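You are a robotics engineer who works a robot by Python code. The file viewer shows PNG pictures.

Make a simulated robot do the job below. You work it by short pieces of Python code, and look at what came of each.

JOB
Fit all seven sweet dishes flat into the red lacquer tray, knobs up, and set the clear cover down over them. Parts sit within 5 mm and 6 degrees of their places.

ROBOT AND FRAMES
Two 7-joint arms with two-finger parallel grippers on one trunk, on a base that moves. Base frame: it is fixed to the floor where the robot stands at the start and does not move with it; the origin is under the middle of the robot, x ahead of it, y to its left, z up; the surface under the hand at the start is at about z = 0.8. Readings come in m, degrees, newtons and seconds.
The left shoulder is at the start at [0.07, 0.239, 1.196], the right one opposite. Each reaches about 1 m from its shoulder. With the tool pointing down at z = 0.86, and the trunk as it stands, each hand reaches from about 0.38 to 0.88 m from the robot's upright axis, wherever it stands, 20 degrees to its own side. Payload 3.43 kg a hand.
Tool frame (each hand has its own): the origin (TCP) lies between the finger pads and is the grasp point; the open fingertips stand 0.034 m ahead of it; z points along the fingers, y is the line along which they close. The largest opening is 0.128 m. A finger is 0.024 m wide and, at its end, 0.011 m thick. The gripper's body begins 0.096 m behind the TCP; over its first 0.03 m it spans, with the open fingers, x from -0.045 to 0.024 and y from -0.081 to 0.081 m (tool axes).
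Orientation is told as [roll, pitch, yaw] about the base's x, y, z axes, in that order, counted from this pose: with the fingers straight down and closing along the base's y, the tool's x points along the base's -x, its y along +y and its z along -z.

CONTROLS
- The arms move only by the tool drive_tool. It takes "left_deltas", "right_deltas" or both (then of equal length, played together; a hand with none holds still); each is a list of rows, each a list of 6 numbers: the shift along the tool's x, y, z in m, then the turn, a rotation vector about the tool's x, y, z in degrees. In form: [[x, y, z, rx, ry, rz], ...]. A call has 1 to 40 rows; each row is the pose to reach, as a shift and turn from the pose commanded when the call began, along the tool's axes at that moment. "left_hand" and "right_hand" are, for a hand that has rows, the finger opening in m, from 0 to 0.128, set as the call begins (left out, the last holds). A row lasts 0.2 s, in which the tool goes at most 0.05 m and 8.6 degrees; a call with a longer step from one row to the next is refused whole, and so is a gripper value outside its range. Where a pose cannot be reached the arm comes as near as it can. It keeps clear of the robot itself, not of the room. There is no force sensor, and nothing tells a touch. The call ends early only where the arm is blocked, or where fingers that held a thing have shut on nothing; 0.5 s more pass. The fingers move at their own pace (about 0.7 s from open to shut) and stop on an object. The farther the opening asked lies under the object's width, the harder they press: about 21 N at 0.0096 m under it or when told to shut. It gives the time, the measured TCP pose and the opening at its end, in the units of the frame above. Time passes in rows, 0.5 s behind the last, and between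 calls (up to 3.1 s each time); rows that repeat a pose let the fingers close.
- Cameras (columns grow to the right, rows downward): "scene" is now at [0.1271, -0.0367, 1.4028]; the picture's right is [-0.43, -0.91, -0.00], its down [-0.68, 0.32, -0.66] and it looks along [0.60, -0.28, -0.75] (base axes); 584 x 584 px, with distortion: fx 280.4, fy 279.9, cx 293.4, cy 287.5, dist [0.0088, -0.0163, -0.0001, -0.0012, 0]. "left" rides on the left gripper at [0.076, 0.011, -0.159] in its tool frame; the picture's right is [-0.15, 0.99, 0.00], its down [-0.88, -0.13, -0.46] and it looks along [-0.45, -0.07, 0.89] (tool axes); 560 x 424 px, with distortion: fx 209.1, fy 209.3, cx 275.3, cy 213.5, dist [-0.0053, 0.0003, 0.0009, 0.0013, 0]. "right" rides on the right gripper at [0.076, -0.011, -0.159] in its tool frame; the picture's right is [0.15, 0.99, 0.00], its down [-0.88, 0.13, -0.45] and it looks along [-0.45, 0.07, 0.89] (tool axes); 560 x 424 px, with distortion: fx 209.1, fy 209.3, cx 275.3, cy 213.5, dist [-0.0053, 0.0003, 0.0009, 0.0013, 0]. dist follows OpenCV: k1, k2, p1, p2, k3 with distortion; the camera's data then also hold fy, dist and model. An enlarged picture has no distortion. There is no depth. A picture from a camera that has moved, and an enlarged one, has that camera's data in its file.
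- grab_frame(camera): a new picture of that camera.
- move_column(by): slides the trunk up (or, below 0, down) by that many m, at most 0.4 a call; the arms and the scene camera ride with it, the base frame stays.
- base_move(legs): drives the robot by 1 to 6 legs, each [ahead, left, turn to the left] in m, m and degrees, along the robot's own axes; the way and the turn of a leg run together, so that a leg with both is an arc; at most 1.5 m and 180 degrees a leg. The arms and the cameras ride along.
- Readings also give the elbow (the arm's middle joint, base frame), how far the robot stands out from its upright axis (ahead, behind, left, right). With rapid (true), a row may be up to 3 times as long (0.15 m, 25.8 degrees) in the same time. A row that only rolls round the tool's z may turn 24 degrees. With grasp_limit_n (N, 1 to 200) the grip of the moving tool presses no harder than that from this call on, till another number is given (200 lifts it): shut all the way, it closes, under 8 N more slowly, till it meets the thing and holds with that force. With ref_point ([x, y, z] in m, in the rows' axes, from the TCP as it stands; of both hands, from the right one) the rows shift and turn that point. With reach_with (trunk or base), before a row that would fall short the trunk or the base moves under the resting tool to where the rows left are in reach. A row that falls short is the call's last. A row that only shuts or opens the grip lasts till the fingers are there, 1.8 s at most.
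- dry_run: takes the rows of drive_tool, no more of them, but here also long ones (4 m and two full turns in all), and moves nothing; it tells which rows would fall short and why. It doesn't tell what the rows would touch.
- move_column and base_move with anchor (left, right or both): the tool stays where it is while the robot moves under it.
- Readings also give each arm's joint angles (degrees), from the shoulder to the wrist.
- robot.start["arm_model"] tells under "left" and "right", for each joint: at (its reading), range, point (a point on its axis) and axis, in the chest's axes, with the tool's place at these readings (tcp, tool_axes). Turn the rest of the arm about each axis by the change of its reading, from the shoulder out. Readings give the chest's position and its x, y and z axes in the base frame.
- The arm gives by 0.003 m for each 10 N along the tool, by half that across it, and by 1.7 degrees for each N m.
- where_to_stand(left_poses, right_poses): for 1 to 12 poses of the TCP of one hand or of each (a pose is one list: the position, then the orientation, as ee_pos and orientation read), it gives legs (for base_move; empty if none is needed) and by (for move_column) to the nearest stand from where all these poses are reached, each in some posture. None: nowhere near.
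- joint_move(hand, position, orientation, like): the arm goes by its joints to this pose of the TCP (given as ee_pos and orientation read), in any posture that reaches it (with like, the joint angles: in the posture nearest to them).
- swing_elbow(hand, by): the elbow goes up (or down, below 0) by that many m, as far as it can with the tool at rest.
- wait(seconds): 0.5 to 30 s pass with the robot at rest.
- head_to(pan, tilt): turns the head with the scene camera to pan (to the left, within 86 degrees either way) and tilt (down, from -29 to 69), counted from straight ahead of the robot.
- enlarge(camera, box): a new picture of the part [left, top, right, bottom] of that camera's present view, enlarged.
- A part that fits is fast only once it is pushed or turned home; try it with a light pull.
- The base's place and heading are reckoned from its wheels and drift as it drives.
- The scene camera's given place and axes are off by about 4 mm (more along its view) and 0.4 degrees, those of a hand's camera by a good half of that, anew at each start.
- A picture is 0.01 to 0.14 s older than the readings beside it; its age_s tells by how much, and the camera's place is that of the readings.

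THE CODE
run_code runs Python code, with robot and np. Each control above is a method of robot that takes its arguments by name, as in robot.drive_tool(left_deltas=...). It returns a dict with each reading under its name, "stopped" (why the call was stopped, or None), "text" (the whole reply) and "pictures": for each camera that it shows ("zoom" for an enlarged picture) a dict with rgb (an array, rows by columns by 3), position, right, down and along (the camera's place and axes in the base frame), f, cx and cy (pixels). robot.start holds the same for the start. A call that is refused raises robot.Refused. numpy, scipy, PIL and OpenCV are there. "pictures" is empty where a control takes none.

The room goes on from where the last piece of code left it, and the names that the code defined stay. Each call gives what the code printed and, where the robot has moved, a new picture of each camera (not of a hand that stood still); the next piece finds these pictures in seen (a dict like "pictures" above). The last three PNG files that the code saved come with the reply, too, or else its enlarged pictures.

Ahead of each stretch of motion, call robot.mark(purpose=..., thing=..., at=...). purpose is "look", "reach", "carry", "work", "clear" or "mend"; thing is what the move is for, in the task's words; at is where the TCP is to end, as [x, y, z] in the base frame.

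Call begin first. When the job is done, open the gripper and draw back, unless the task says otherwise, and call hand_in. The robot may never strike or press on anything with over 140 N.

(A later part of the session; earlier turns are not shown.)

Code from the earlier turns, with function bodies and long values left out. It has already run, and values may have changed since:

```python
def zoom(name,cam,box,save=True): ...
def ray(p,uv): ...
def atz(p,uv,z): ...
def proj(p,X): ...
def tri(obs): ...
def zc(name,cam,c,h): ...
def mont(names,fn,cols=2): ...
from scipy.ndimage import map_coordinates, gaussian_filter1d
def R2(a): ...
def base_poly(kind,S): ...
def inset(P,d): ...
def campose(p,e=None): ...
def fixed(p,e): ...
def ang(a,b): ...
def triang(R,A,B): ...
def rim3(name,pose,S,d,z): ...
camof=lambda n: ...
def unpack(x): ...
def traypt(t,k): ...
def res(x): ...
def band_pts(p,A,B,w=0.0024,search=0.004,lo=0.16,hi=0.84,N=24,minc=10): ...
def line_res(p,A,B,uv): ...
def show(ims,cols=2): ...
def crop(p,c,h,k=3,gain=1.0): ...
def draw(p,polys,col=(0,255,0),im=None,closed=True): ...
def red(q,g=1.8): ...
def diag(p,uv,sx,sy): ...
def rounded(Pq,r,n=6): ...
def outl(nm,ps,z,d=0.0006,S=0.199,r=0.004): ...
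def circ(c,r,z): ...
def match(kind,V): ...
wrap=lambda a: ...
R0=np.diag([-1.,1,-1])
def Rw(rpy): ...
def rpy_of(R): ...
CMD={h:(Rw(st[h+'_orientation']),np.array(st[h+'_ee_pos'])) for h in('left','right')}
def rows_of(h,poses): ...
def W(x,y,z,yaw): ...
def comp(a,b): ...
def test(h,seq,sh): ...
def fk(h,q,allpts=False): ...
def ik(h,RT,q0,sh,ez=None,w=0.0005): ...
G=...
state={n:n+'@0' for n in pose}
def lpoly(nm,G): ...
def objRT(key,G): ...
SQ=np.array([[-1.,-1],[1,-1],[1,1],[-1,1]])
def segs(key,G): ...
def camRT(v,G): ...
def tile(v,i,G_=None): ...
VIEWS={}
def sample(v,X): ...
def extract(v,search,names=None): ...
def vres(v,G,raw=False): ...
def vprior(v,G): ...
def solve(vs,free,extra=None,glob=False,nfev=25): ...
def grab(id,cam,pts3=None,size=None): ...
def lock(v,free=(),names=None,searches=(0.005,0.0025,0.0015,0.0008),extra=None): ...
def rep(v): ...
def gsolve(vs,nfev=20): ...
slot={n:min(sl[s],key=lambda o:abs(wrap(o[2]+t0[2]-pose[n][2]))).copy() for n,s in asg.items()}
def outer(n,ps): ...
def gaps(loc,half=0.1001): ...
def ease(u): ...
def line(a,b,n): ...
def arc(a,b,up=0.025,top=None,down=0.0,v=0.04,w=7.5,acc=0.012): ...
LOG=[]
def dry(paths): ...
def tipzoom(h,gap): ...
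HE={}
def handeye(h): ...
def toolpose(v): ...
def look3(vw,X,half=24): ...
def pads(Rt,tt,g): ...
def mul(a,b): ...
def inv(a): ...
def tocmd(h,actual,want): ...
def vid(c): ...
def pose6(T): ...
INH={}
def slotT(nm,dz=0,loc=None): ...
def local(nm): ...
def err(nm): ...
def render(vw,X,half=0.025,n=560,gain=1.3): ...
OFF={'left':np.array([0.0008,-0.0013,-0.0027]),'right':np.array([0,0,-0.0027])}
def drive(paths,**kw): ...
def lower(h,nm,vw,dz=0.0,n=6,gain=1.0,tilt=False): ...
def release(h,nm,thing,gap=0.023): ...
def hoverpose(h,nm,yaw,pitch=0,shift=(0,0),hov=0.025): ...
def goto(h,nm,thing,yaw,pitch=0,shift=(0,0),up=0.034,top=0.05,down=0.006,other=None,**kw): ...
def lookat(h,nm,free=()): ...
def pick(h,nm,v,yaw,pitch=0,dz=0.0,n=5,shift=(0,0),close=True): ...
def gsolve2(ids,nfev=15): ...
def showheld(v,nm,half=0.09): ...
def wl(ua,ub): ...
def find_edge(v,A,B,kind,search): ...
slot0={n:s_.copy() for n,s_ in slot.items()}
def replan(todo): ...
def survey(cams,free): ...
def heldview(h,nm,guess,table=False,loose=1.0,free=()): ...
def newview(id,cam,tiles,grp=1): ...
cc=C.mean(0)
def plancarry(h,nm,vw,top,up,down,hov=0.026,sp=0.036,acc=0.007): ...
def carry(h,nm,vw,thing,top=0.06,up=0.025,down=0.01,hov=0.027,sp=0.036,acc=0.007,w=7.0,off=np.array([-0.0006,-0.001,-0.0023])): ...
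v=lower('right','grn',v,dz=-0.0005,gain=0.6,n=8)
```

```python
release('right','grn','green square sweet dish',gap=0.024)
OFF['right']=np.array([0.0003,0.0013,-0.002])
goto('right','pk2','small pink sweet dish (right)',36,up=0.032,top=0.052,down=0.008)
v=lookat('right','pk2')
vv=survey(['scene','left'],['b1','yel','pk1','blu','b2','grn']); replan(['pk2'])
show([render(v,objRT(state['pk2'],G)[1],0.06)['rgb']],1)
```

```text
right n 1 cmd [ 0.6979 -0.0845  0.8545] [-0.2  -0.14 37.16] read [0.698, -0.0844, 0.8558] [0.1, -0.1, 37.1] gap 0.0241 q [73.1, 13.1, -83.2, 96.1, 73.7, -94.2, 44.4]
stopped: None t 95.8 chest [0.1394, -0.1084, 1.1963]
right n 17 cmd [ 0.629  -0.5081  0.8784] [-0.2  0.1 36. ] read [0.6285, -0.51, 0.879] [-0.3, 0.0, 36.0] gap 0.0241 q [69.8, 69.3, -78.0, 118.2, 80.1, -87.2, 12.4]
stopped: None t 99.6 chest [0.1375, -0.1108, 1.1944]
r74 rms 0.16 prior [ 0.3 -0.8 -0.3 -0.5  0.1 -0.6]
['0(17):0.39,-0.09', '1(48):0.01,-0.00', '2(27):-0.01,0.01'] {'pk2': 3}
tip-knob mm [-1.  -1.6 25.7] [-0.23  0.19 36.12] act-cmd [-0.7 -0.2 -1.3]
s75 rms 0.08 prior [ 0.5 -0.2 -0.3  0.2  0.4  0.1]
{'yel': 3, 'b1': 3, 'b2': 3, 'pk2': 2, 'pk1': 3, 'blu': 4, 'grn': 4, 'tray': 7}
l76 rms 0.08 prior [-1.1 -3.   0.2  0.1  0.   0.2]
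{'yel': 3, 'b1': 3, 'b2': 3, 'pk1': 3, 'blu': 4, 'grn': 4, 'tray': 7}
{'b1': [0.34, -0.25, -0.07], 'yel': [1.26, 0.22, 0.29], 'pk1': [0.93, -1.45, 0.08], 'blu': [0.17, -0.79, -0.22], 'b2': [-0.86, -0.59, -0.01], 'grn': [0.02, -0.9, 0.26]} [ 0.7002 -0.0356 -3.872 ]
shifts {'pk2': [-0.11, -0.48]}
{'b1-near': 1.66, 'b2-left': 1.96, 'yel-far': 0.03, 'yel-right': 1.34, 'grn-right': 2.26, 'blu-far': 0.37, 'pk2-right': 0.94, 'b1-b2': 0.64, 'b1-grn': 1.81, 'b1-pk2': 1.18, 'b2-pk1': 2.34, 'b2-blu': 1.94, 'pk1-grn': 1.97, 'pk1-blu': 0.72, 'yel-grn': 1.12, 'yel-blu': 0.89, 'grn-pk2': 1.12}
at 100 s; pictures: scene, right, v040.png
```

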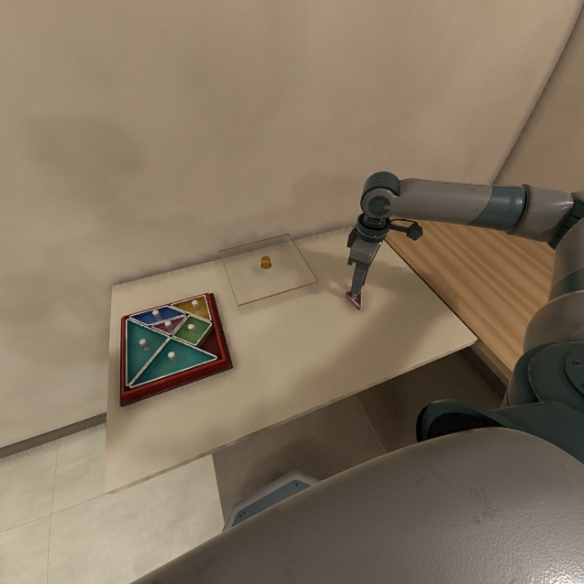

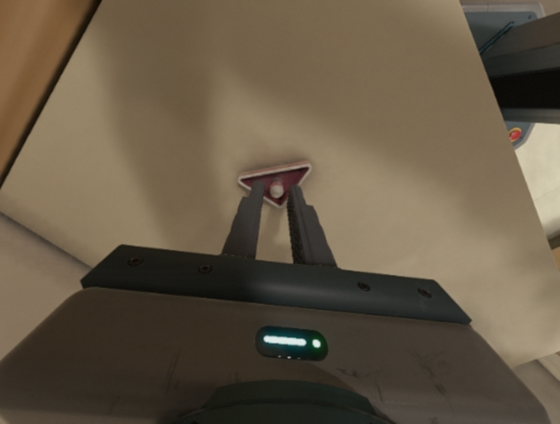

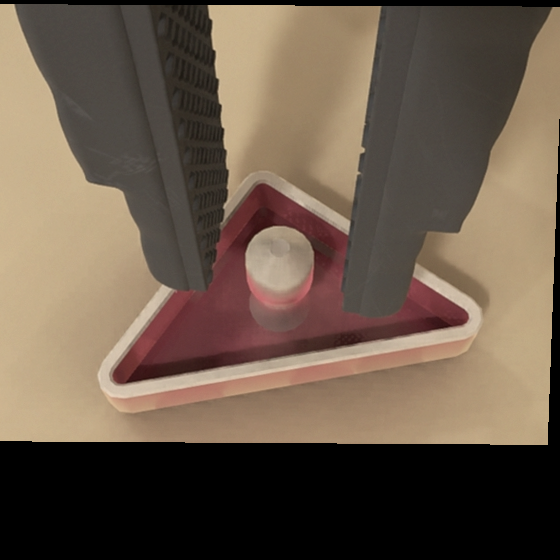

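```python
v=pick('right','pk2',v,36,dz=0.0005,close=False); print(((toolpose(v)[1]-CMD['right'][1])*1000).round(1))
vs=grab(vid('s'),'scene'); lock(vs)
q=look3(vs,objRT(state['pk2'],G)[1],22)
show([render(v,objRT(state['pk2'],G)[1],0.05)['rgb'],draw(q,pads(*toolpose(v),0.0256))],2)
```

```text
corr mm [  1.    1.5 -25.2]
right n 5 cmd [ 0.6301 -0.5066  0.8532] [ 0.03 -0.09 35.88] read [0.6313, -0.5072, 0.8542] [0.0, -0.3, 35.9] gap 0.0241 q [67.2, 68.5, -78.8, 116.9, 77.9, -84.4, 12.1]
stopped: None t 101.1 chest [0.1373, -0.1107, 1.1945]
r77 rms 0.14 prior [ 0.   0.  -0.4 -0.1  0.1 -0. ]
{'pk2': ['0(14):0.35,-0.10', '1(48):-0.01,0.02', '2(27):0.01,0.01']}
prior dev [-0.1 -0.   0.   0.1  0.1 -0. ] {'yel': [1.26, 0.22, 0.29], 'b1': [0.34, -0.25, -0.07], 'b2': [-0.86, -0.59, -0.01], 'pk1': [0.93, -1.45, 0.08], 'blu': [0.17, -0.79, -0.22], 'grn': [0.02, -0.9, 0.26]}
pk2 pose [   0.6286   -0.507  -170.0241    0.8175    0.0123   -0.0068] tool [ 0.63   -0.5066  0.8515] [-0.01 -0.25 36.22] in hand mm [ 1.44  0.51 34.  ] [153.76   0.01   0.23]
[-0.1 -0.  -1.8]
at 101 s; pictures: scene, right, v041.png
```

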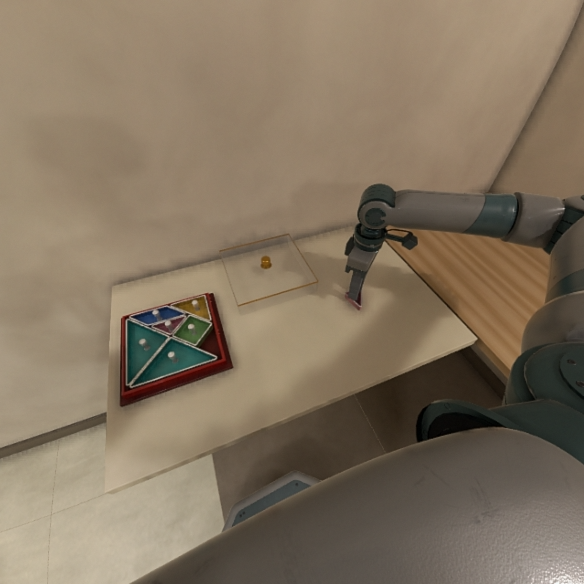

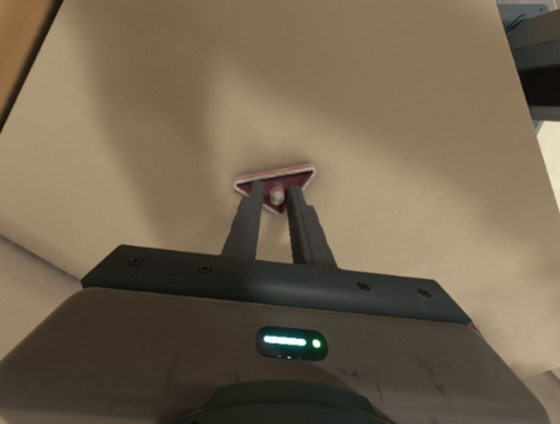

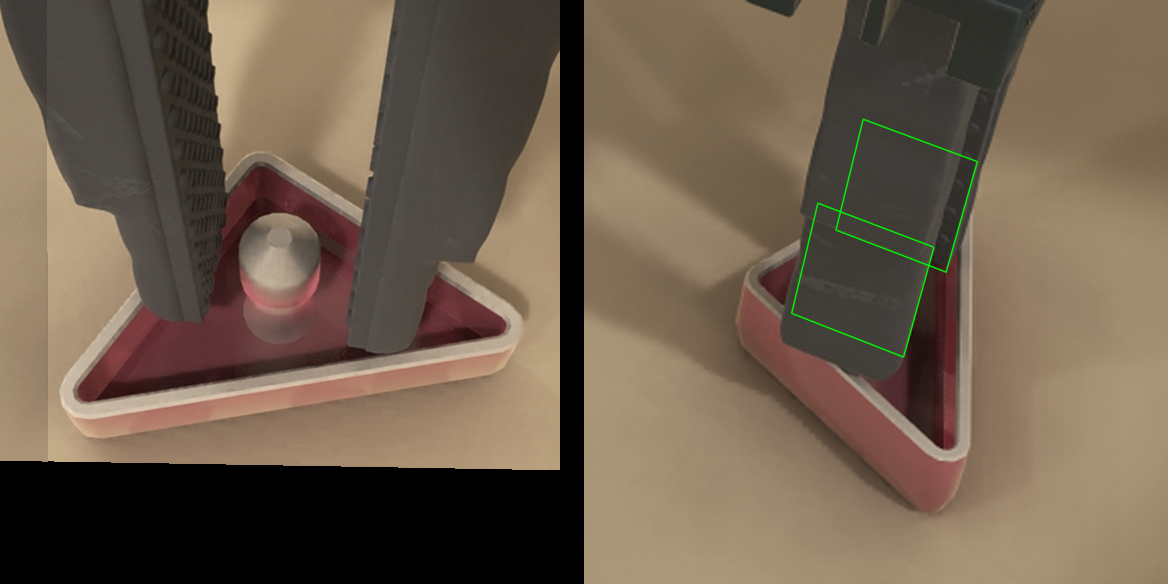

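```python
r=drive({'right':[CMD['right']]*2},right_hand=0.0)
v=heldview('right','pk2',objRT(state['pk2'],G),table=True)
assert 0.012<r['right_finger_gap']<0.0142 and INH['pk2'][1][2]<0.0356
v=carry('right','pk2',v,'small pink sweet dish (right)',top=0.058,up=0.025,down=0.012,sp=0.03,acc=0.0055,off=np.array([0.0,-0.0003,-0.002]))
showheld(v,'pk2',0.08)
```

```text
right n 2 cmd [ 0.6301 -0.5066  0.8532] [ 0.03 -0.09 35.88] read [0.6314, -0.5071, 0.8543] [-0.1, -0.3, 35.9] gap 0.0128 q [67.2, 68.5, -78.8, 116.9, 77.9, -84.4, 12.2]
stopped: None t 101.9 chest [0.1372, -0.1108, 1.1944]
r79 rms 0.15 prior [-0.   0.  -0.5 -0.1  0.1  0. ]
{'pk2': ['0(17):0.38,-0.08', '1(48):-0.02,0.04', '2(19):0.02,-0.01']}
prior dev [ 0.1 -0.1 -0.1  0.1  0.1 -0. ] {'yel': [1.26, 0.22, 0.29], 'b1': [0.34, -0.25, -0.07], 'b2': [-0.86, -0.59, -0.01], 'pk1': [0.93, -1.45, 0.08], 'blu': [0.17, -0.79, -0.22], 'grn': [0.02, -0.9, 0.26]}
pk2 pose [   0.6292   -0.5076 -170.4168    0.8175    0.0112   -0.0048] tool [ 0.6301 -0.5065  0.8516] [-0.05 -0.27 36.18] in hand mm [ 1.47 -0.32 34.09] [153.4    0.06   0.26]
right n 21 cmd [ 0.6454 -0.1096  0.8905] [ 0.03 -0.08 67.42] read [0.6452, -0.1102, 0.8917] [0.0, 0.0, 67.4] gap 0.0128 q [75.9, 17.4, -83.2, 109.3, 77.9, -96.6, 22.9]
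stopped: None t 106.4 chest [0.1393, -0.1081, 1.1943]
r80 rms 0.08 prior [ 0.9 -3.   1.4  0.6 -0.   0.1]
{'yel': 3, 'b1': 1, 'pk2': ['0(20):0.41,-0.01', '1(48):0.02,-0.01'], 'pk1': 2, 'blu': 2, 'grn': 2, 'tray': 6}
l81 rms 0.07 prior [-0.7 -3.4 -0.1  0.2  0.  -0.1]
{'yel': 3, 'b1': 3, 'b2': 3, 'pk2': ['2(45):0.01,0.09'], 'pk1': 3, 'blu': 4, 'grn': 4, 'tray': 7}
s82 rms 0.09 prior [ 0.3  0.1 -0.3 -0.   0.3 -0.1]
{'yel': 1, 'b1': 3, 'b2': 3, 'pk2': ['0(32):-0.01,-0.04', '1(46):0.01,0.12'], 'pk1': 3, 'blu': 3, 'grn': 2, 'tray': 7}
prior dev [-0.1  0.4  0.6 -0.5  0.4 -0. ] {'yel': [1.2, 0.27, 0.3], 'b1': [0.31, -0.21, -0.07], 'b2': [-0.89, -0.59, -0.03], 'pk1': [0.91, -1.44, 0.09], 'blu': [0.12, -0.8, -0.22], 'grn': [0.02, -0.86, 0.22]}
pk2 pose [   0.6446   -0.1113 -139.0277    0.8548   -0.396     0.5643] tool [ 0.6451 -0.1099  0.8892] [ 0.11  0.05 67.52] in hand mm [ 1.41 -0.07 34.43] [153.45   0.26   0.53]
err [-0.65 -0.05 -0.16] act-cmd [-0.3 -0.3 -1.3]
at 106 s; pictures: scene, right, v042.png
```

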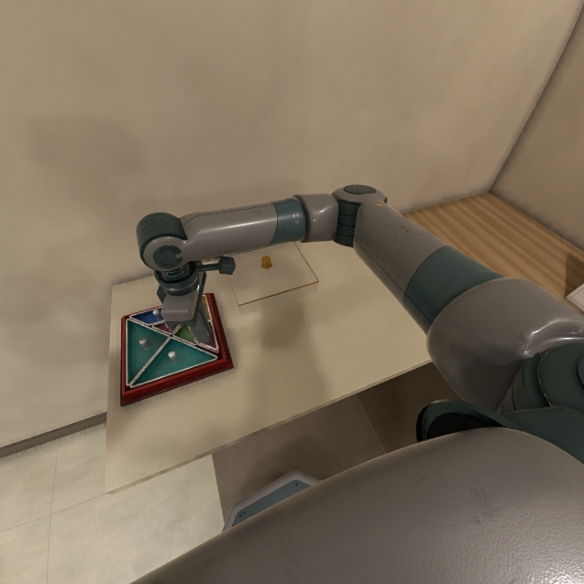

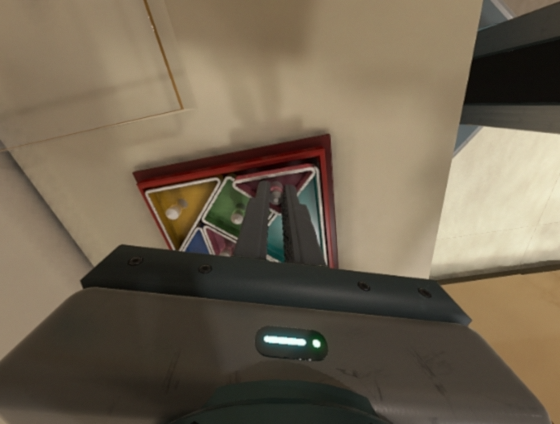

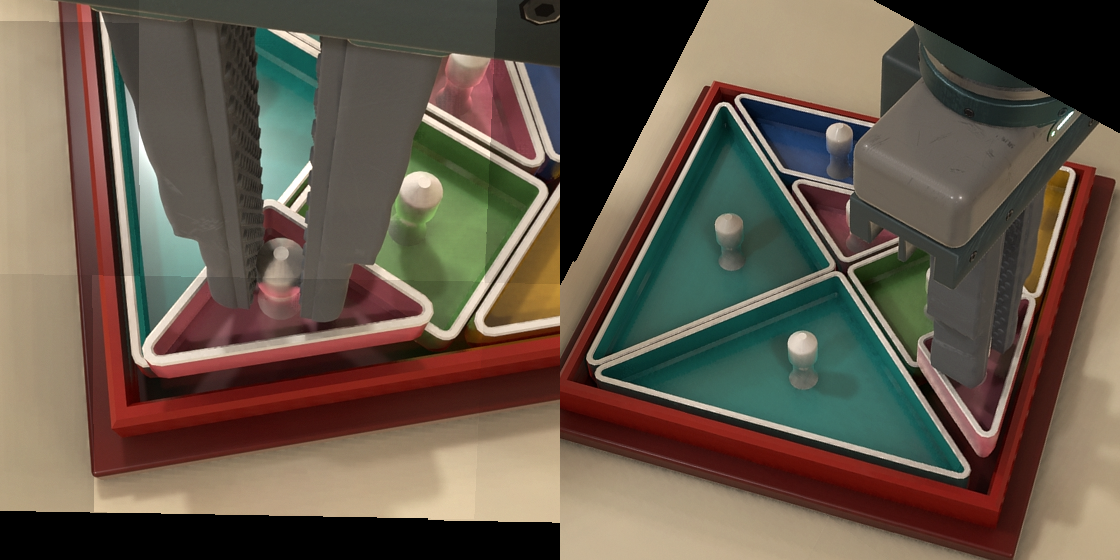

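```python
slot['pk2'][1]+=0.0004
v=lower('right','pk2',v,dz=-0.0001,gain=0.95,n=8); slot['pk2'][1]-=0.0004; print(err('pk2')); showheld(v,'pk2',0.08)
```

```text
right n 8 cmd [ 0.646  -0.1092  0.863 ] [ 0.03 -0.08 67.58] read [0.6456, -0.1096, 0.8645] [0.0, -0.1, 67.4] gap 0.0128 q [73.7, 17.5, -84.7, 108.3, 75.1, -94.9, 22.0]
stopped: None t 108.3 chest [0.1389, -0.1082, 1.1944]
r83 rms 0.28 prior [ 1.2  1.8 -3.4  0.   0.  -0.3]
{'b1': 1, 'pk2': ['1(48):-0.01,0.01'], 'pk1': 1, 'grn': 3, 'tray': 4}
l84 rms 0.21 prior [-0.9 -3.3 -0.3  0.2 -0.2  0.1]
{'yel': 3, 'b1': 3, 'b2': 3, 'pk2': ['0(45):-1.20,-0.94', '2(45):0.03,-0.08'], 'pk1': 3, 'blu': 4, 'grn': 4, 'tray': 7}
s85 rms 0.10 prior [ 0.4  0.  -0.1  0.1  0.4 -0. ]
{'yel': 1, 'b1': 3, 'b2': 3, 'pk2': ['0(45):0.06,0.06'], 'pk1': 2, 'blu': 3, 'grn': 1, 'tray': 7}
prior dev [ 0.6 -0.2 -2.  -0.5 -0.1 -0.2] {'yel': [1.27, 0.16, 0.28], 'b1': [0.26, -0.23, -0.1], 'b2': [-0.87, -0.58, -0.03], 'pk1': [0.95, -1.42, 0.11], 'blu': [0.17, -0.78, -0.22], 'grn': [0.17, -0.86, 0.3]}
pk2 pose [   0.6448   -0.1073 -138.9951    0.8246   -0.2741    0.5408] tool [ 0.6453 -0.1058  0.8584] [ 0.03 -0.05 67.45] in hand mm [ 1.6  -0.13 33.83] [153.55   0.37   0.51]
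err [-0.69  3.48 -0.12] dz -2.79 act-cmd [-0.8  3.4 -4.6]
[-0.69  3.88 -0.12]
at 108 s; pictures: scene, right, v043.png
```

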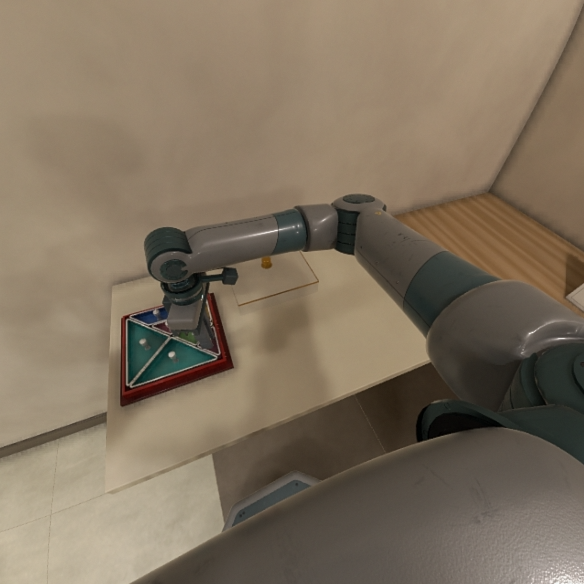

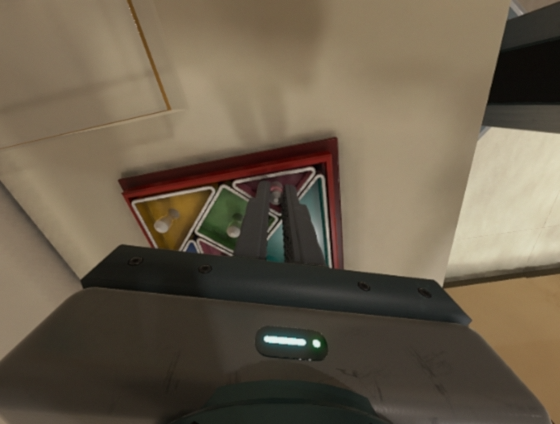

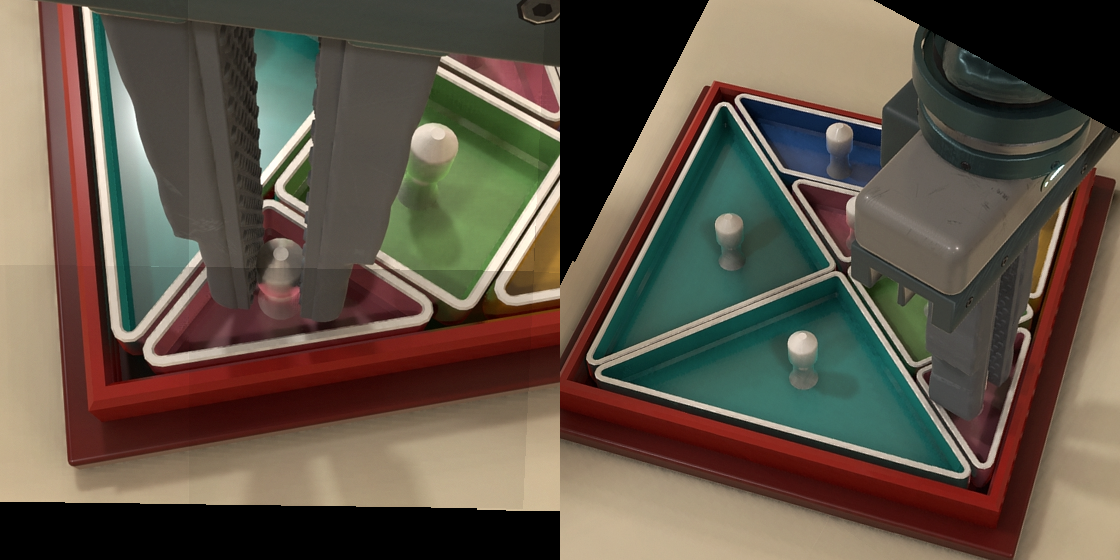

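```python
key=state['pk2']; G[key]=pose6(slotT('pk2',0.0004)); g0=G[key].copy(); G['r83']=G['r80'].copy()
for se in(0.0012,0.001,0.0008):
    for w in v['all']: extract(w,se); w['obs']=[o for o in w['obs'] if o[3]>=15]
    solve(v['all'],[w['id'] for w in v['all']]+[key],lambda H:(H[key]-g0)/[.003,.003,3,.003,1,1])
for w in v['all']: d=rep(w); print(d.get('pk2'),{k:len(x) for k,x in d.items()})
print(err('pk2'),G[key],(toolpose(v)[1]-CMD['right'][1])*1000)
# cover views
ims=[]
for id in('s75','l1','s1'):
    ims.append(render(VIEWS[id],cc,0.18,700,1.1)['rgb'])
show([look3(v['scene'],cc+[0,0,0.012],16)['rgb'],look3(v['scene'],cc,56)['rgb'],look3(v['all'][1],objRT(key,G)[1],30)['rgb']],3)
```

```text
r83 rms 0.19 prior [ 1.9 -2.7  0.1 -0.1  0.6 -0.2]
['0(17):0.29,0.29', '1(48):0.13,0.08', '2(15):0.05,0.26'] {'yel': 3, 'b1': 2, 'pk2': 3, 'pk1': 1, 'blu': 1, 'grn': 3, 'tray': 4}
l84 rms 0.07 prior [-0.7 -3.2 -0.2  0.2  0.1  0. ]
['0(36):0.01,0.03', '1(16):0.02,0.09', '2(45):0.09,0.13'] {'yel': 3, 'b1': 3, 'b2': 3, 'pk2': 3, 'pk1': 3, 'blu': 4, 'grn': 4, 'tray': 7}
s85 rms 0.10 prior [ 0.3  0.2 -0.3  0.1  0.3 -0.1]
['0(33):0.09,-0.04', '1(43):0.09,0.11'] {'yel': 1, 'b1': 3, 'b2': 3, 'pk2': 2, 'pk1': 2, 'blu': 3, 'grn': 1, 'tray': 7}
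[ 0.25 -0.38 -0.3 ] [   0.6454   -0.1117 -139.1677    0.8275   -0.0576    0.2324] [-0.2526 -1.2173 -1.1092]
Traceback (most recent call last):
  File "code64", line 12, in <module>
    show([look3(v['scene'],cc+[0,0,0.012],16)['rgb'],look3(v['scene'],cc,56)['rgb'],look3(v['all'][1],objRT(key,G)[1],30)['rgb']],3)
                                                                                    ~~~~~^^^^^^^^^^^^^^^^^^^^^^^^^^^^^^^^
  File "code22", line 5, in look3
    return fixed(robot.enlarge(camera=vw['cam'],box=[c[0]-half,c[1]-hy,c[0]+half,c[1]+hy])['pictures']['zoom'],G[vw['id']])
                 ~~~~~~~~~~~~~^^^^^^^^^^^^^^^^^^^^^^^^^^^^^^^^^^^^^^^^^^^^^^^^^^^^^^^^^^^^
Refused: -4.0 is not a number from 0 to 560
at 108 s; pictures: 1055_zoom.png, 1056_zoom.png
```

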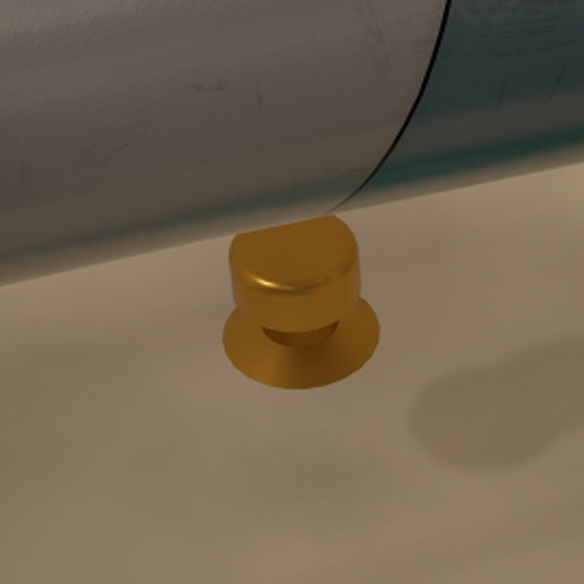

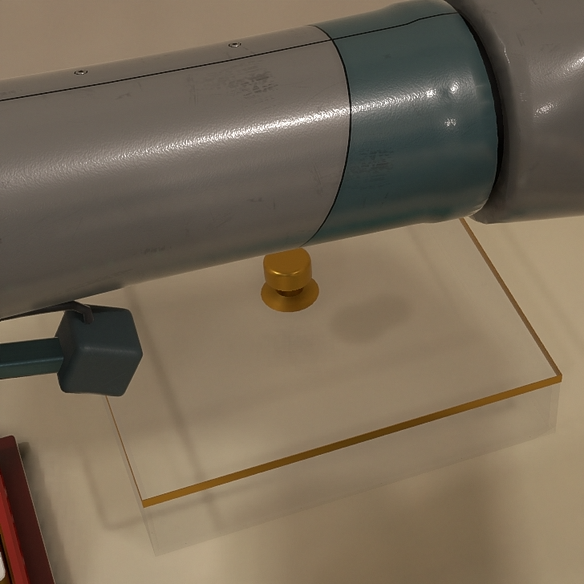

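```python
release('right','pk2','small pink sweet dish (right)',gap=0.024)
b=(Rw([0,0,42]),np.r_[cc[:2],0.8694+0.009+0.034]-[0,0,-0.002])
pth=arc(CMD['right'],b,up=0.028,top=0.932,down=0.004,v=0.04,acc=0.009); d=dry({'right':pth}); assert d=='every row is in reach',d
robot.mark(purpose='reach',thing='clear cover',at=[float(cc[0]),float(cc[1]),0.887])
r=drive({'right':pth},right_hand=0.036)
ALL=list(slot)
vv=survey(['scene','left','right'],ALL)
def flat(vv):
    for n in ALL:
        k=n+'@hf'; G[k]=pose6(objRT(state[n],G)); g0=G[k].copy(); ws=[]
        for w in vv: w=dict(w); w['state']={**w['state'],n:k}; w['obs']=[o for o in w['obs'] if o[0]==n]; ws.append(w)
        solve(ws,[k],lambda H:(H[k]-g0)/[.01,.01,10,.01,10,10])
        e=local(n)-slot0[n]; print(n,'edges',[len(w['obs']) for w in ws],'off mm',(e[:2]*1000).round(1),'deg %.1f'%wrap(e[2]),'dz %.1f'%((G[k][3]-g0[3])*1000),'tilt',G[k][4:].round(1))
flat(vv)
def grabpts(id,cam,X,size=None):
    p=robot.grab_frame(camera=cam)['pictures'][cam]; q=fixed(p,G['m_'+cam]); H,Wd=p['rgb'].shape[:2]
    X=np.concatenate([X]+[np.concatenate([sg[:,0]+(sg[:,1]-sg[:,0])*u for u in np.linspace(0,1,8)]) for sg in [segs(state[n],G) for n in state]])
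    X=X[(X-q['position'])@q['along']>0.05]; uv=proj(q,X); ymax=H if cam=='scene' else 320
    uv=uv[(uv[:,0]>0)&(uv[:,0]<Wd)&(uv[:,1]>0)&(uv[:,1]<ymax)]
    w=size or (98 if cam=='scene' else 112); hh=w if cam=='scene' else w*3//4; ov=14; tiles=[]
    for y in np.arange(max(0,int(uv[:,1].min())-8),uv[:,1].max(),hh-ov):
        for x in np.arange(max(0,int(uv[:,0].min())-8),uv[:,0].max(),w-ov):
            x0,y0=int(min(x,Wd-w)),int(min(y,H-hh))
            if ((uv[:,0]>x0)&(uv[:,0]<x0+w)&(uv[:,1]>y0)&(uv[:,1]<y0+hh)).any():
                tiles.append(robot.enlarge(camera=cam,box=[x0,y0,x0+w,y0+hh])['pictures']['zoom'])
    v=newview(id,cam,tiles); v['full']=p; return v
cg=np.array([[x,y,z] for x in np.linspace(-.12,.12,13) for y in np.linspace(-.12,.12,13) for z in(0,-0.05)])
cv_=[grabpts(vid(c),c,cg+cc) for c in('scene','left','right')]
for w,w0 in zip(cv_,vv): G[w['id']]=G[w0['id']].copy(); w['obs']=w0['obs']
qs=render(cv_[0],cc,0.17,900,1.15); qr_=render(cv_[2],cc-[0.03,0.03,0],0.2,900,1.3)
show([qs['rgb'],qr_['rgb']],2); show([render(vv[0],objRT('tray',G)[1],0.15,700,gain=1.1)['rgb']],1)
```

```text
right n 1 cmd [ 0.646  -0.1092  0.863 ] [ 0.03 -0.08 67.58] read [0.6464, -0.1098, 0.8632] [0.0, 0.0, 67.4] gap 0.0238 q [73.7, 17.5, -84.7, 108.1, 75.1, -95.0, 21.9]
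stopped: None t 108.9 chest [0.1389, -0.1082, 1.1944]
right n 13 cmd [ 0.8091 -0.3227  0.9144] [ 0.  0. 42.] read [0.8085, -0.3225, 0.916] [0.0, 0.1, 41.9] gap 0.0355 q [79.3, 34.7, -78.9, 87.3, 80.8, -94.4, 9.5]
stopped: None t 112.0 chest [0.1398, -0.1092, 1.196]
s86 rms 0.10 prior [ 0.1 -0.1 -0.1  0.1  0.3 -0.1]
{'yel': 3, 'b1': 3, 'b2': 3, 'pk2': 3, 'pk1': 3, 'blu': 4, 'grn': 4, 'tray': 7}
l87 rms 0.08 prior [-0.9 -3.3 -0.1  0.3 -0.2 -0.1]
{'yel': 3, 'b1': 3, 'b2': 3, 'pk2': 3, 'pk1': 3, 'blu': 4, 'grn': 4, 'tray': 7}
r88 rms 0.07 prior [-0.8 -1.3 -0.2  0.2  1.1  1. ]
{'yel': 2, 'b1': 3, 'b2': 2, 'pk2': 3, 'pk1': 1, 'grn': 3, 'tray': 5}
{'b1': [0.22, -0.23, -0.11], 'b2': [-0.88, -0.6, -0.03], 'pk1': [0.93, -1.44, 0.12], 'pk2': [0.2, -0.37, -0.28], 'yel': [1.27, 0.18, 0.34], 'grn': [1.42, -0.52, 1.04], 'blu': [0.15, -0.84, -0.24]} [ 0.7002 -0.0356 -3.872 ]
b1 edges [3, 3, 3] off mm [ 0.2 -0.2] deg -0.1 dz -0.0 tilt [-0.1 -0. ]
b2 edges [3, 3, 2] off mm [-0.2 -0.6] deg -0.0 dz 0.0 tilt [-0. -0.]
pk1 edges [3, 3, 1] off mm [ 1.1 -0.8] deg 0.1 dz 0.1 tilt [ 0.1 -0. ]
pk2 edges [3, 3, 3] off mm [ 0.1 -0.8] deg -0.3 dz 0.0 tilt [-0.1  0. ]
yel edges [3, 3, 2] off mm [1.3 0.2] deg 0.3 dz 0.0 tilt [-0.  0.]
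grn edges [4, 4, 3] off mm [ 1.8 -0.7] deg 1.0 dz -0.0 tilt [-0.  0.]
blu edges [4, 4, 0] off mm [ 0.8 -0.5] deg -0.2 dz 0.0 tilt [0.1 0.1]
at 112 s; pictures: scene, right, v044.png, v045.png
```

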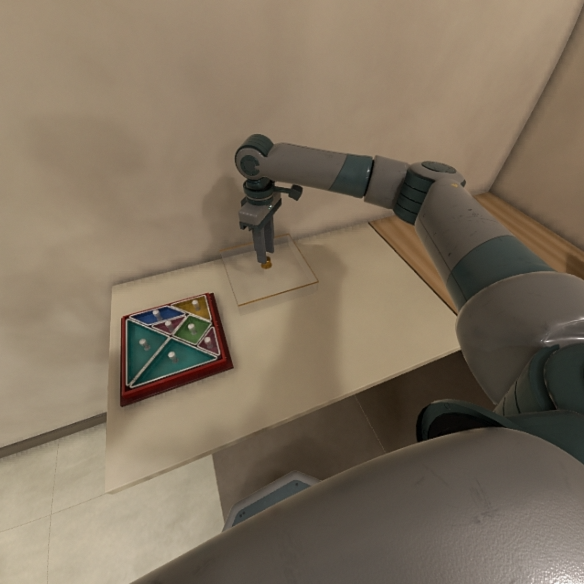

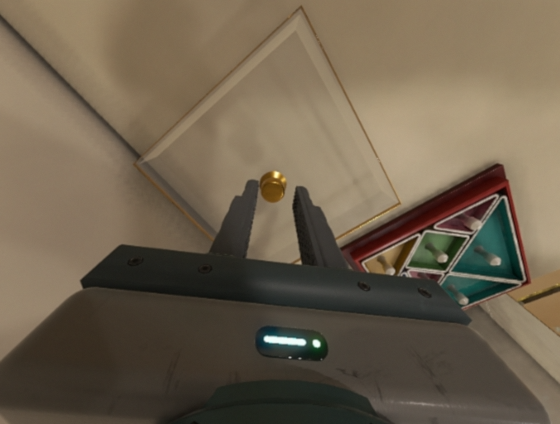

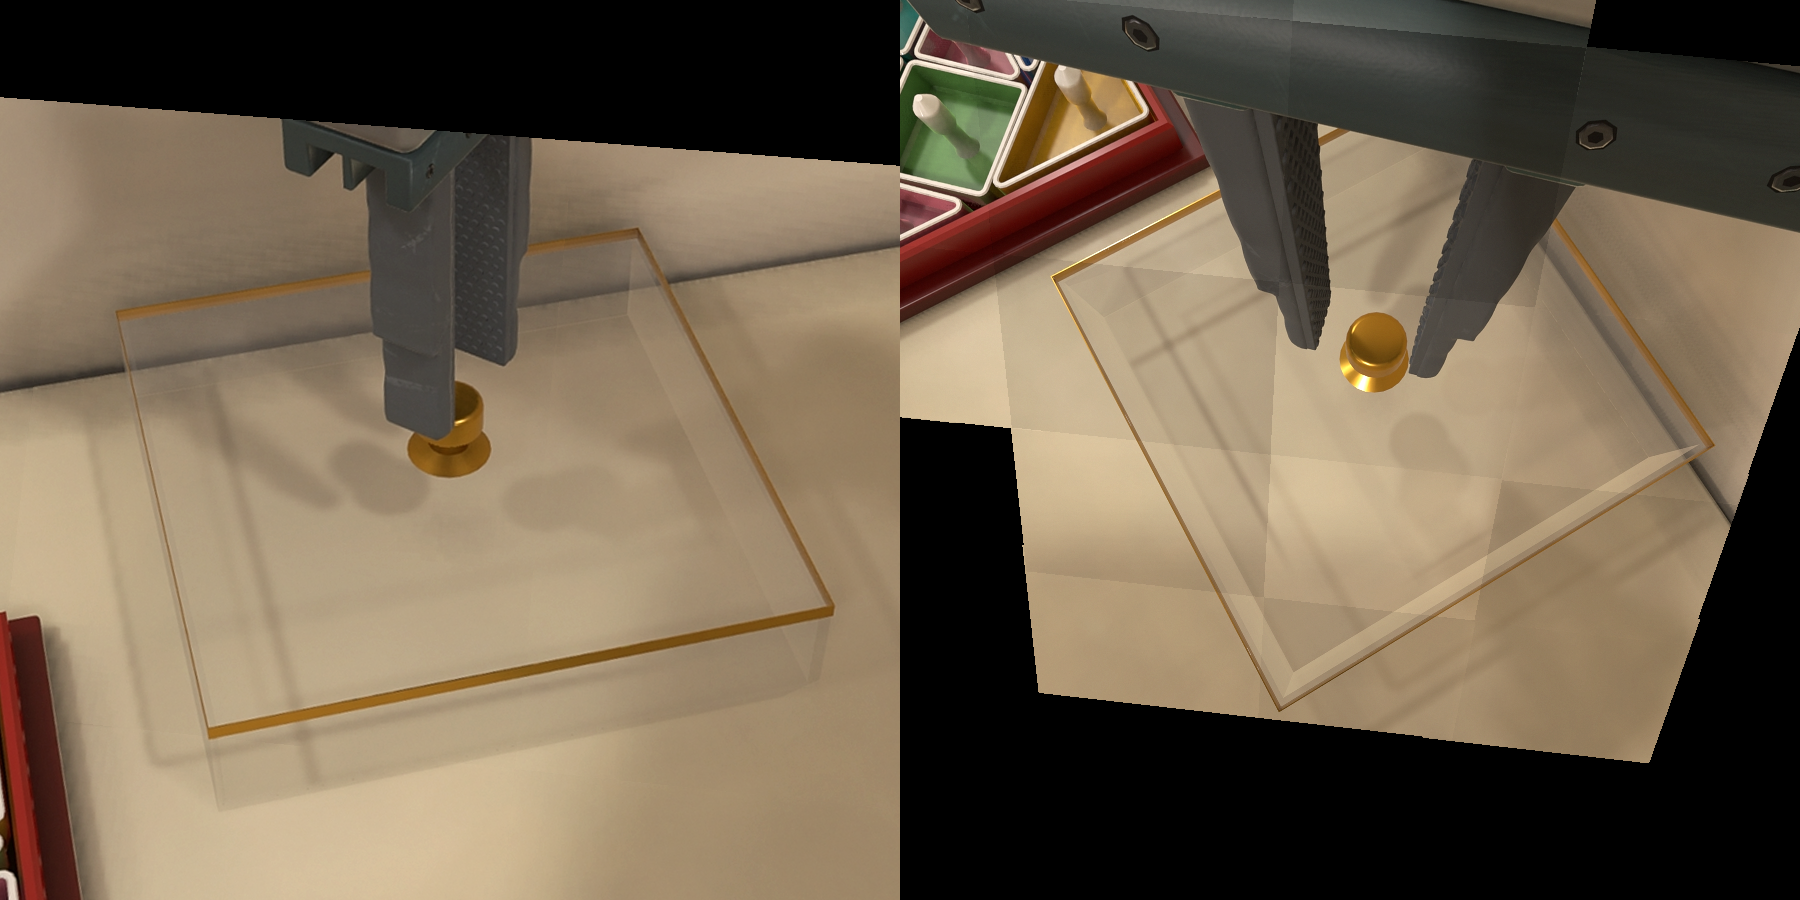

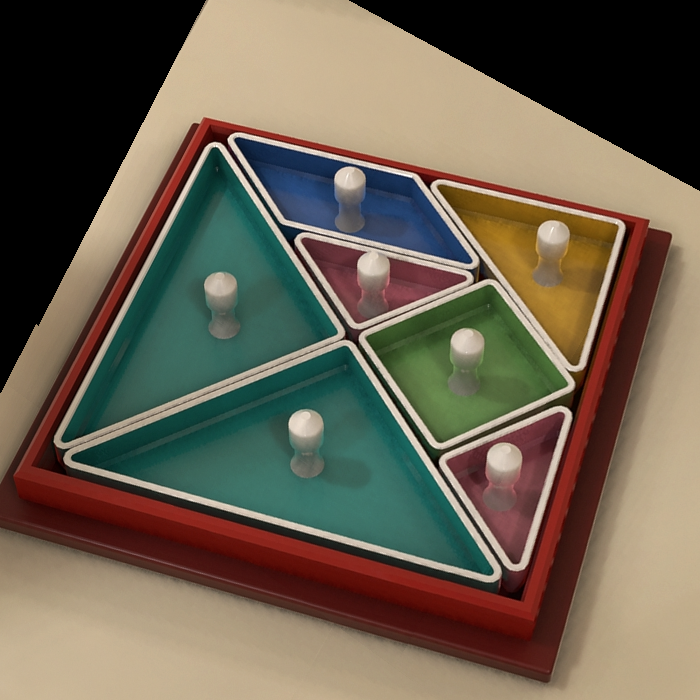

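```python
_segs=segs
def segs(key,G):
    if key.startswith('cov'):
        R,t=objRT(key,G); P=np.c_[SQ*G['ch'][0],np.zeros(4)]@R.T+t; return np.stack([P,np.roll(P,-1,0)],1)
    return _segs(key,G)
def find_gold(v,A,B,search):
    R,t=camRT(v,G); L=np.linalg.norm(B-A); u=(B-A)/L; n=np.cross(u,A-t); n/=np.linalg.norm(n)
    wexp=0.004*abs(n[2])+0.0006*np.hypot(n[0],n[1]); w=wexp/2+0.0014
    fs=np.arange(0.006,L-0.006,0.0015); ds=0.00005; s=np.arange(-search-w,search+w+ds/2,ds); k=int(w/ds); idx=np.arange(k,len(s)-k)
    rgb,ok=sample(v,A+fs[:,None,None]*u+s[None,:,None]*n); out=[]; k2=int((wexp/2+0.0009)/ds)
    for f,c in zip(fs[ok],rgb[ok]):
        pr=gaussian_filter1d(np.minimum(c[:,1]-c[:,2],(c[:,0]-c[:,2]))/(c.sum(1)+10),2); sm=gaussian_filter1d(pr,max(2,wexp/ds/4))
        sc=sm[idx]-np.maximum(pr[idx-k2],pr[idx+k2]); i=idx[np.argmax(sc)]
        if sc.max()<0.025: continue
        a=b=i
        while a>i-k2 and pr[a]>(pr[i]+pr[i-k2])/2: a-=1
        while b<i+k2 and pr[b]>(pr[i]+pr[i+k2])/2: b+=1
        if abs(s[b]-s[a]-wexp)<0.0012: out.append((f,(s[a]+s[b])/2,s[b]-s[a]))
    if len(out)<12: return None
    o=np.array(out); I,J=np.triu_indices(len(o),3)
    m=(o[J,1]-o[I,1])/(o[J,0]-o[I,0]); inl=np.abs(o[None,:,1]-o[I,1][:,None]-m[:,None]*(o[None,:,0]-o[I,0][:,None]))<0.00016
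    best=inl[np.argmax(inl.sum(1))]
    if best.sum()<12: return None
    o=o[best]; c=np.polyfit(o[:,0],o[:,1],1); ff=o[:,0].mean()+np.array([-1,1])*o[:,0].std()*1.3
    return (A+ff[:,None]*u+np.polyval(c,ff)[:,None]*n-t)@R,len(o),np.median(o[:,2])-wexp
_extract=extract
def extract(v,search,names=None):
    names=names or list(v['state']); rest=[n for n in names if n!='cov']
    if rest: _extract(v,min(search,0.002),rest)
    if 'cov' in names:
        v['obs']=[o for o in v['obs'] if o[0]!='cov']
        for i,(A,B) in enumerate(segs(v['state']['cov'],G)):
            b=find_gold(v,A,B,search)
            if b: v['obs'].append(('cov',i,*b))
G['ch']=np.array([0.111]); G['cov@0']=np.array([cc[0],cc[1],-3.6,0.844,0,0]); state['cov']='cov@0'
ws=cv_+[VIEWS['s0'],VIEWS['l1']]
for w in ws: w['state']['cov']='cov@0'
for se in(0.005,0.002,0.001):
    for w in ws: extract(w,se,['cov'])
    solve(ws,['ch','cov@0']+[w['id'] for w in cv_],lambda H:H['cov@0'][4:]/0.05)
for w in ws: print(rep(w).get('cov'),[round(o[4]*1000,1) for o in w['obs'] if o[0]=='cov'])
print(G['ch'],G['cov@0']); v=cv_[2]; T=toolpose(v); print('tip',T[1]+T[0][:,2]*0.034,(T[1]-CMD['right'][1])*1000)
c=objRT('cov@0',G)[1]
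ims=[]
for w in(cv_[0],cv_[2],VIEWS['s0']):
    q=render(w,c+[0,0,0.012],0.03); ims.append(draw(q,[circ(c,0.012,c[2]+0.002),circ(c,0.01,c[2]+0.015),circ(c,0.01,c[2]+0.025)]))
for w,i in((cv_[0],3),(cv_[0],0),(cv_[2],0)):
    P=segs('cov@0',G)[:,0]; q=render(w,P[i]-[0,0,0.024],0.035,gain=1); g=q['rgb'].astype(float); q['rgb']=np.clip((g-np.median(g,(0,1)))*4+128,0,255).astype(np.uint8); ims.append(draw(q,[np.c_[P[:,:2],[0.7974]*4]]))
show(ims,3)
```

```text
s89 rms 0.09 prior [ 0.2 -0.1  0.   0.2  0.5 -0.1]
['0(139):-0.04,-0.07', '1(93):0.10,0.08', '2(35):-0.09,-0.01', '3(141):-0.06,0.07'] [np.float64(-0.1), np.float64(0.1), np.float64(0.3), np.float64(0.2)]
l90 rms 0.08 prior [-1.1 -3.2 -0.3  0.  -0.4 -0.1]
['1(94):-0.04,0.02', '2(129):0.14,0.09'] [np.float64(0.6), np.float64(0.8)]
r91 rms 0.08 prior [-0.7 -1.4 -0.3  0.3  1.4  1. ]
['0(141):-0.05,-0.04', '1(82):0.09,0.01', '2(45):0.16,-0.21', '3(135):0.07,0.06'] [np.float64(-0.5), np.float64(0.2), np.float64(-0.1), np.float64(-0.2)]
s0 rms 0.11 prior [ 0.1  0.2 -0.2  0.   0.1 -0.1]
['0(141):-0.06,-0.21', '1(122):-0.09,0.02', '2(91):-0.03,-0.02', '3(141):0.05,0.08'] [np.float64(0.1), np.float64(0.3), np.float64(0.2), np.float64(0.3)]
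l1 rms 0.15 prior [-0.5  0.2 -0.1 -0.1 -0.5 -0.2]
['0(110):0.05,0.15', '1(17):0.03,-0.05', '2(106):-0.11,-0.03', '3(139):-0.09,-0.01'] [np.float64(-0.0), np.float64(0.1), np.float64(0.2), np.float64(-0.0)]
[0.1116] [ 0.8121 -0.3236 -3.5774  0.8418 -0.0275 -0.0374]
tip [ 0.808  -0.3228  0.8791] [-1.0504  0.0486 -1.3119]
at 112 s; pictures: v046.png
```

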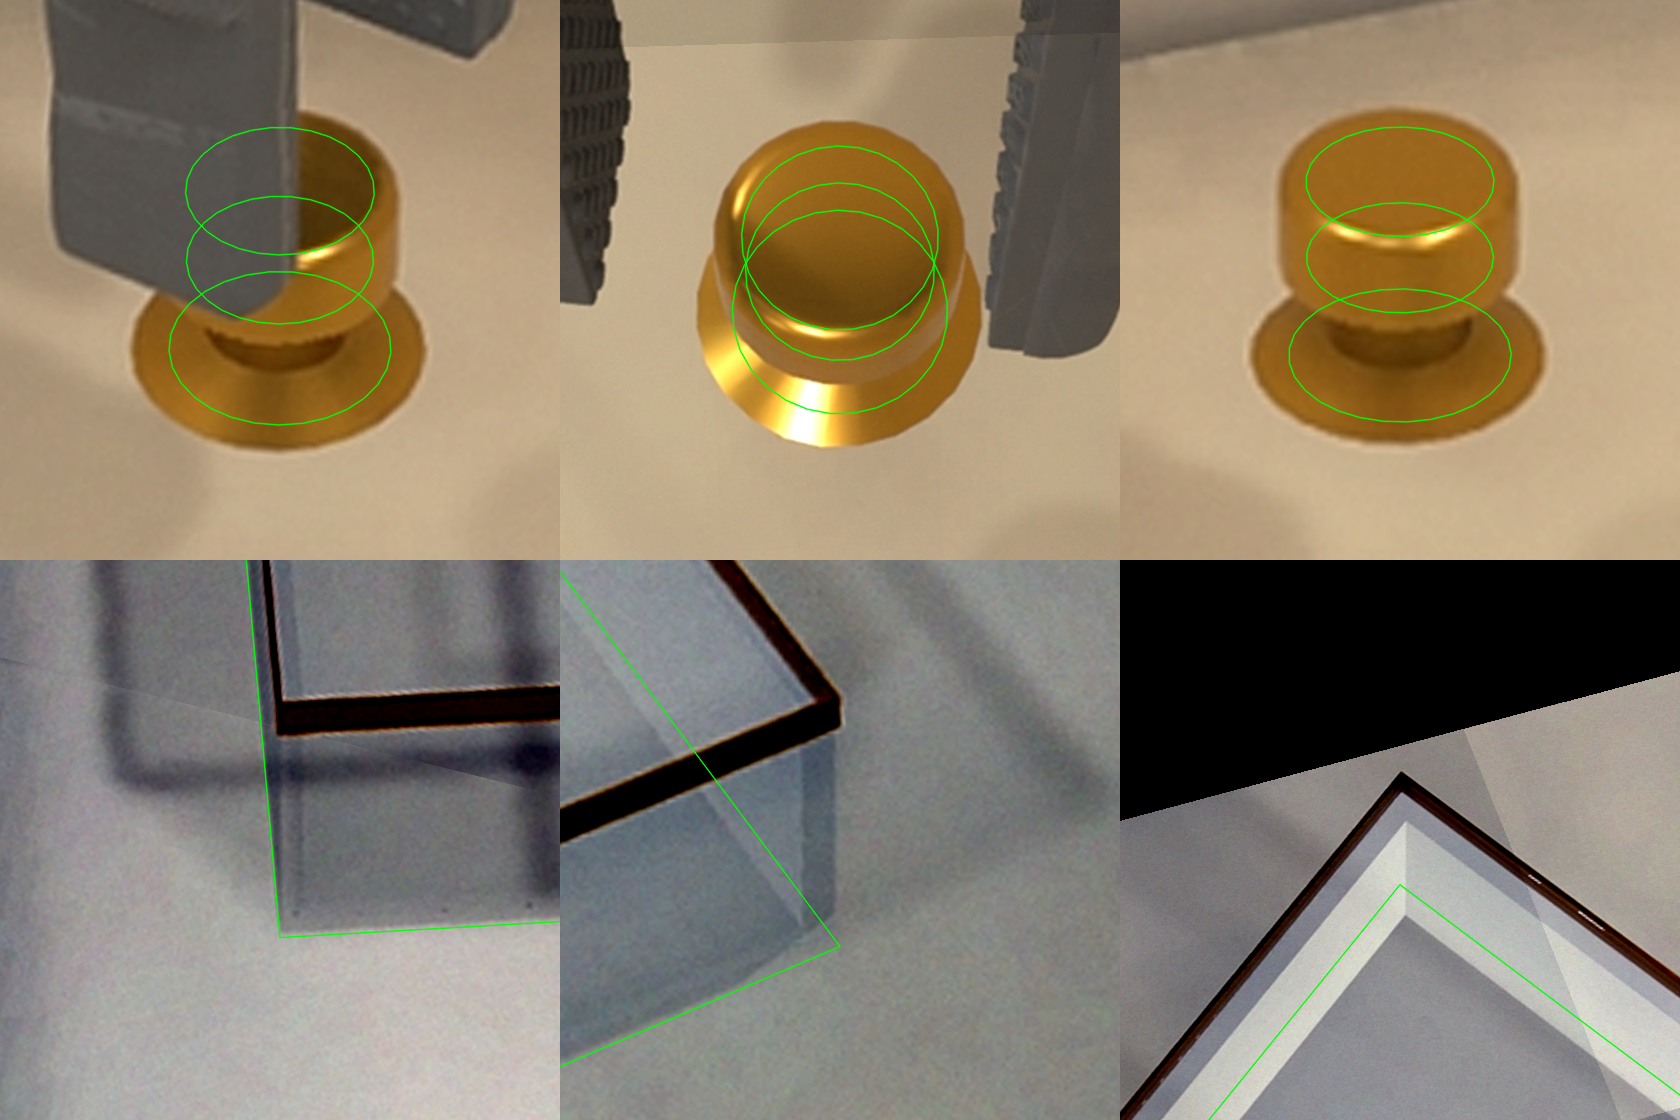

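```python
act=toolpose(v); R=Rw([0,0,42]); want=(R,c+[0,0,0.0068+0.034]); b=tocmd('right',act,want); a=CMD['right']; d=b[1]-a[1]
pth=[(p[0],a[1]+d*[min(1,(k+1)/2),min(1,(k+1)/2),ease((k+1)/6)]) for k,p in enumerate(line(a,b,6))]
r=drive({'right':pth},right_hand=0.041)
r=drive({'right':[CMD['right']]*2},right_hand=0.0)
def covview(guess,table=False,loose=2,held=True):
    id=vid('r'); key='cov@h'+id; G[key]=pose6(guess); g0=G[key].copy(); state['cov']=key
    vv=[grabpts(id,'right',cg+guess[1])]+[grabpts(vid(c),c,cg+guess[1]) for c in('left','scene')]; v=vv[0]
    G[vv[1]['id']]=G['l90'].copy(); G[id]=G['r91'].copy(); G[vv[2]['id']]=G['s89'].copy()
    def rel(H):
        R,t=camRT(v,H); Rm,tm=HE['right']; Rt=R@Rm.T; return (Rt,t-Rt@tm)
    rest=[n for n in state if n!='cov']
    for se in(0.002,0.001):
        for w in vv: extract(w,se,rest); w['obs']=[o for o in w['obs'] if o[3]>=15]; solve([w],[w['id']])
    if held and not table: G[key]=pose6(mul(rel(G),INH['cov'])); g0=G[key].copy()
    for se in(0.005,0.002,0.001):
        for w in vv: extract(w,se,['cov'])
        solve(vv,[w['id'] for w in vv]+[key],lambda H:(H[key]-g0)/[.005,.005,3,.005,2,2])
    for w in vv: d=rep(w); print({k:(x if k=='cov' else len(x)) for k,x in d.items()})
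    tp=toolpose(v); INH['cov']=mul(inv(tp),objRT(key,G)); v['scene']=vv[-1]; v['all']=vv
    print('cov',G[key],'local',local('cov')*[1000,1000,1],'in hand',(INH['cov'][1]*1000).round(2),pose6(mul((R0,np.zeros(3)),INH['cov']))[[2,4,5]].round(2),'act-cmd',((tp[1]-CMD['right'][1])*1000).round(1))
    return v
v=covview(objRT('cov@0',G),table=True)
show([render(v,c+[0,0,0.012],0.04)['rgb'],render(v['scene'],c+[0,0,0.012],0.04,gain=1.1)['rgb']],2)
```

```text
right n 6 cmd [ 0.8132 -0.3236  0.884 ] [-0.04 -0.21 41.92] read [0.8137, -0.3225, 0.8835] [0.0, 0.2, 41.9] gap 0.0407 q [77.0, 33.9, -79.6, 85.2, 78.8, -92.2, 8.2]
stopped: None t 113.5 chest [0.1398, -0.1092, 1.196]
right n 2 cmd [ 0.8132 -0.3236  0.884 ] [-0.04 -0.21 41.92] read [0.8132, -0.3225, 0.8835] [0.2, -0.2, 42.0] gap 0.0255 q [76.8, 34.1, -79.4, 85.5, 78.9, -91.8, 8.2]
stopped: None t 114.5 chest [0.1398, -0.1092, 1.196]
r92 rms 0.05 prior [-0.3 -1.2 -0.8  1.2 -0.3  0. ]
{'yel': 2, 'b1': 3, 'b2': 1, 'pk2': 3, 'pk1': 1, 'grn': 3, 'tray': 2, 'cov': ['0(129):-0.01,0.01', '1(82):0.05,-0.04', '2(52):0.04,0.01', '3(127):-0.02,0.02']}
l93 rms 0.08 prior [-0.9 -3.3 -0.3  0.1 -0.2 -0.1]
{'yel': 3, 'b1': 3, 'b2': 3, 'pk2': 3, 'pk1': 3, 'blu': 4, 'grn': 4, 'tray': 7, 'cov': ['1(95):0.03,-0.01', '2(129):0.09,0.02']}
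s94 rms 0.11 prior [ 0.6 -0.3 -0.   0.4  0.6 -0.1]
{'yel': 3, 'b1': 3, 'b2': 3, 'pk2': 3, 'pk1': 3, 'blu': 4, 'grn': 4, 'tray': 7, 'cov': ['0(139):0.06,-0.09', '1(94):0.01,0.03', '2(33):-0.16,-0.11', '3(141):-0.07,0.20']}
cov [ 0.8123 -0.3238 -3.578   0.8417  0.0308 -0.0298] local [ 131.3194 -279.9791    0.294 ] in hand [ 1.38 -0.49 39.72] [-45.68  -0.24   0.07] act-cmd [-0.1  0.9 -2.6]
at 115 s; pictures: scene, right, v047.png
```

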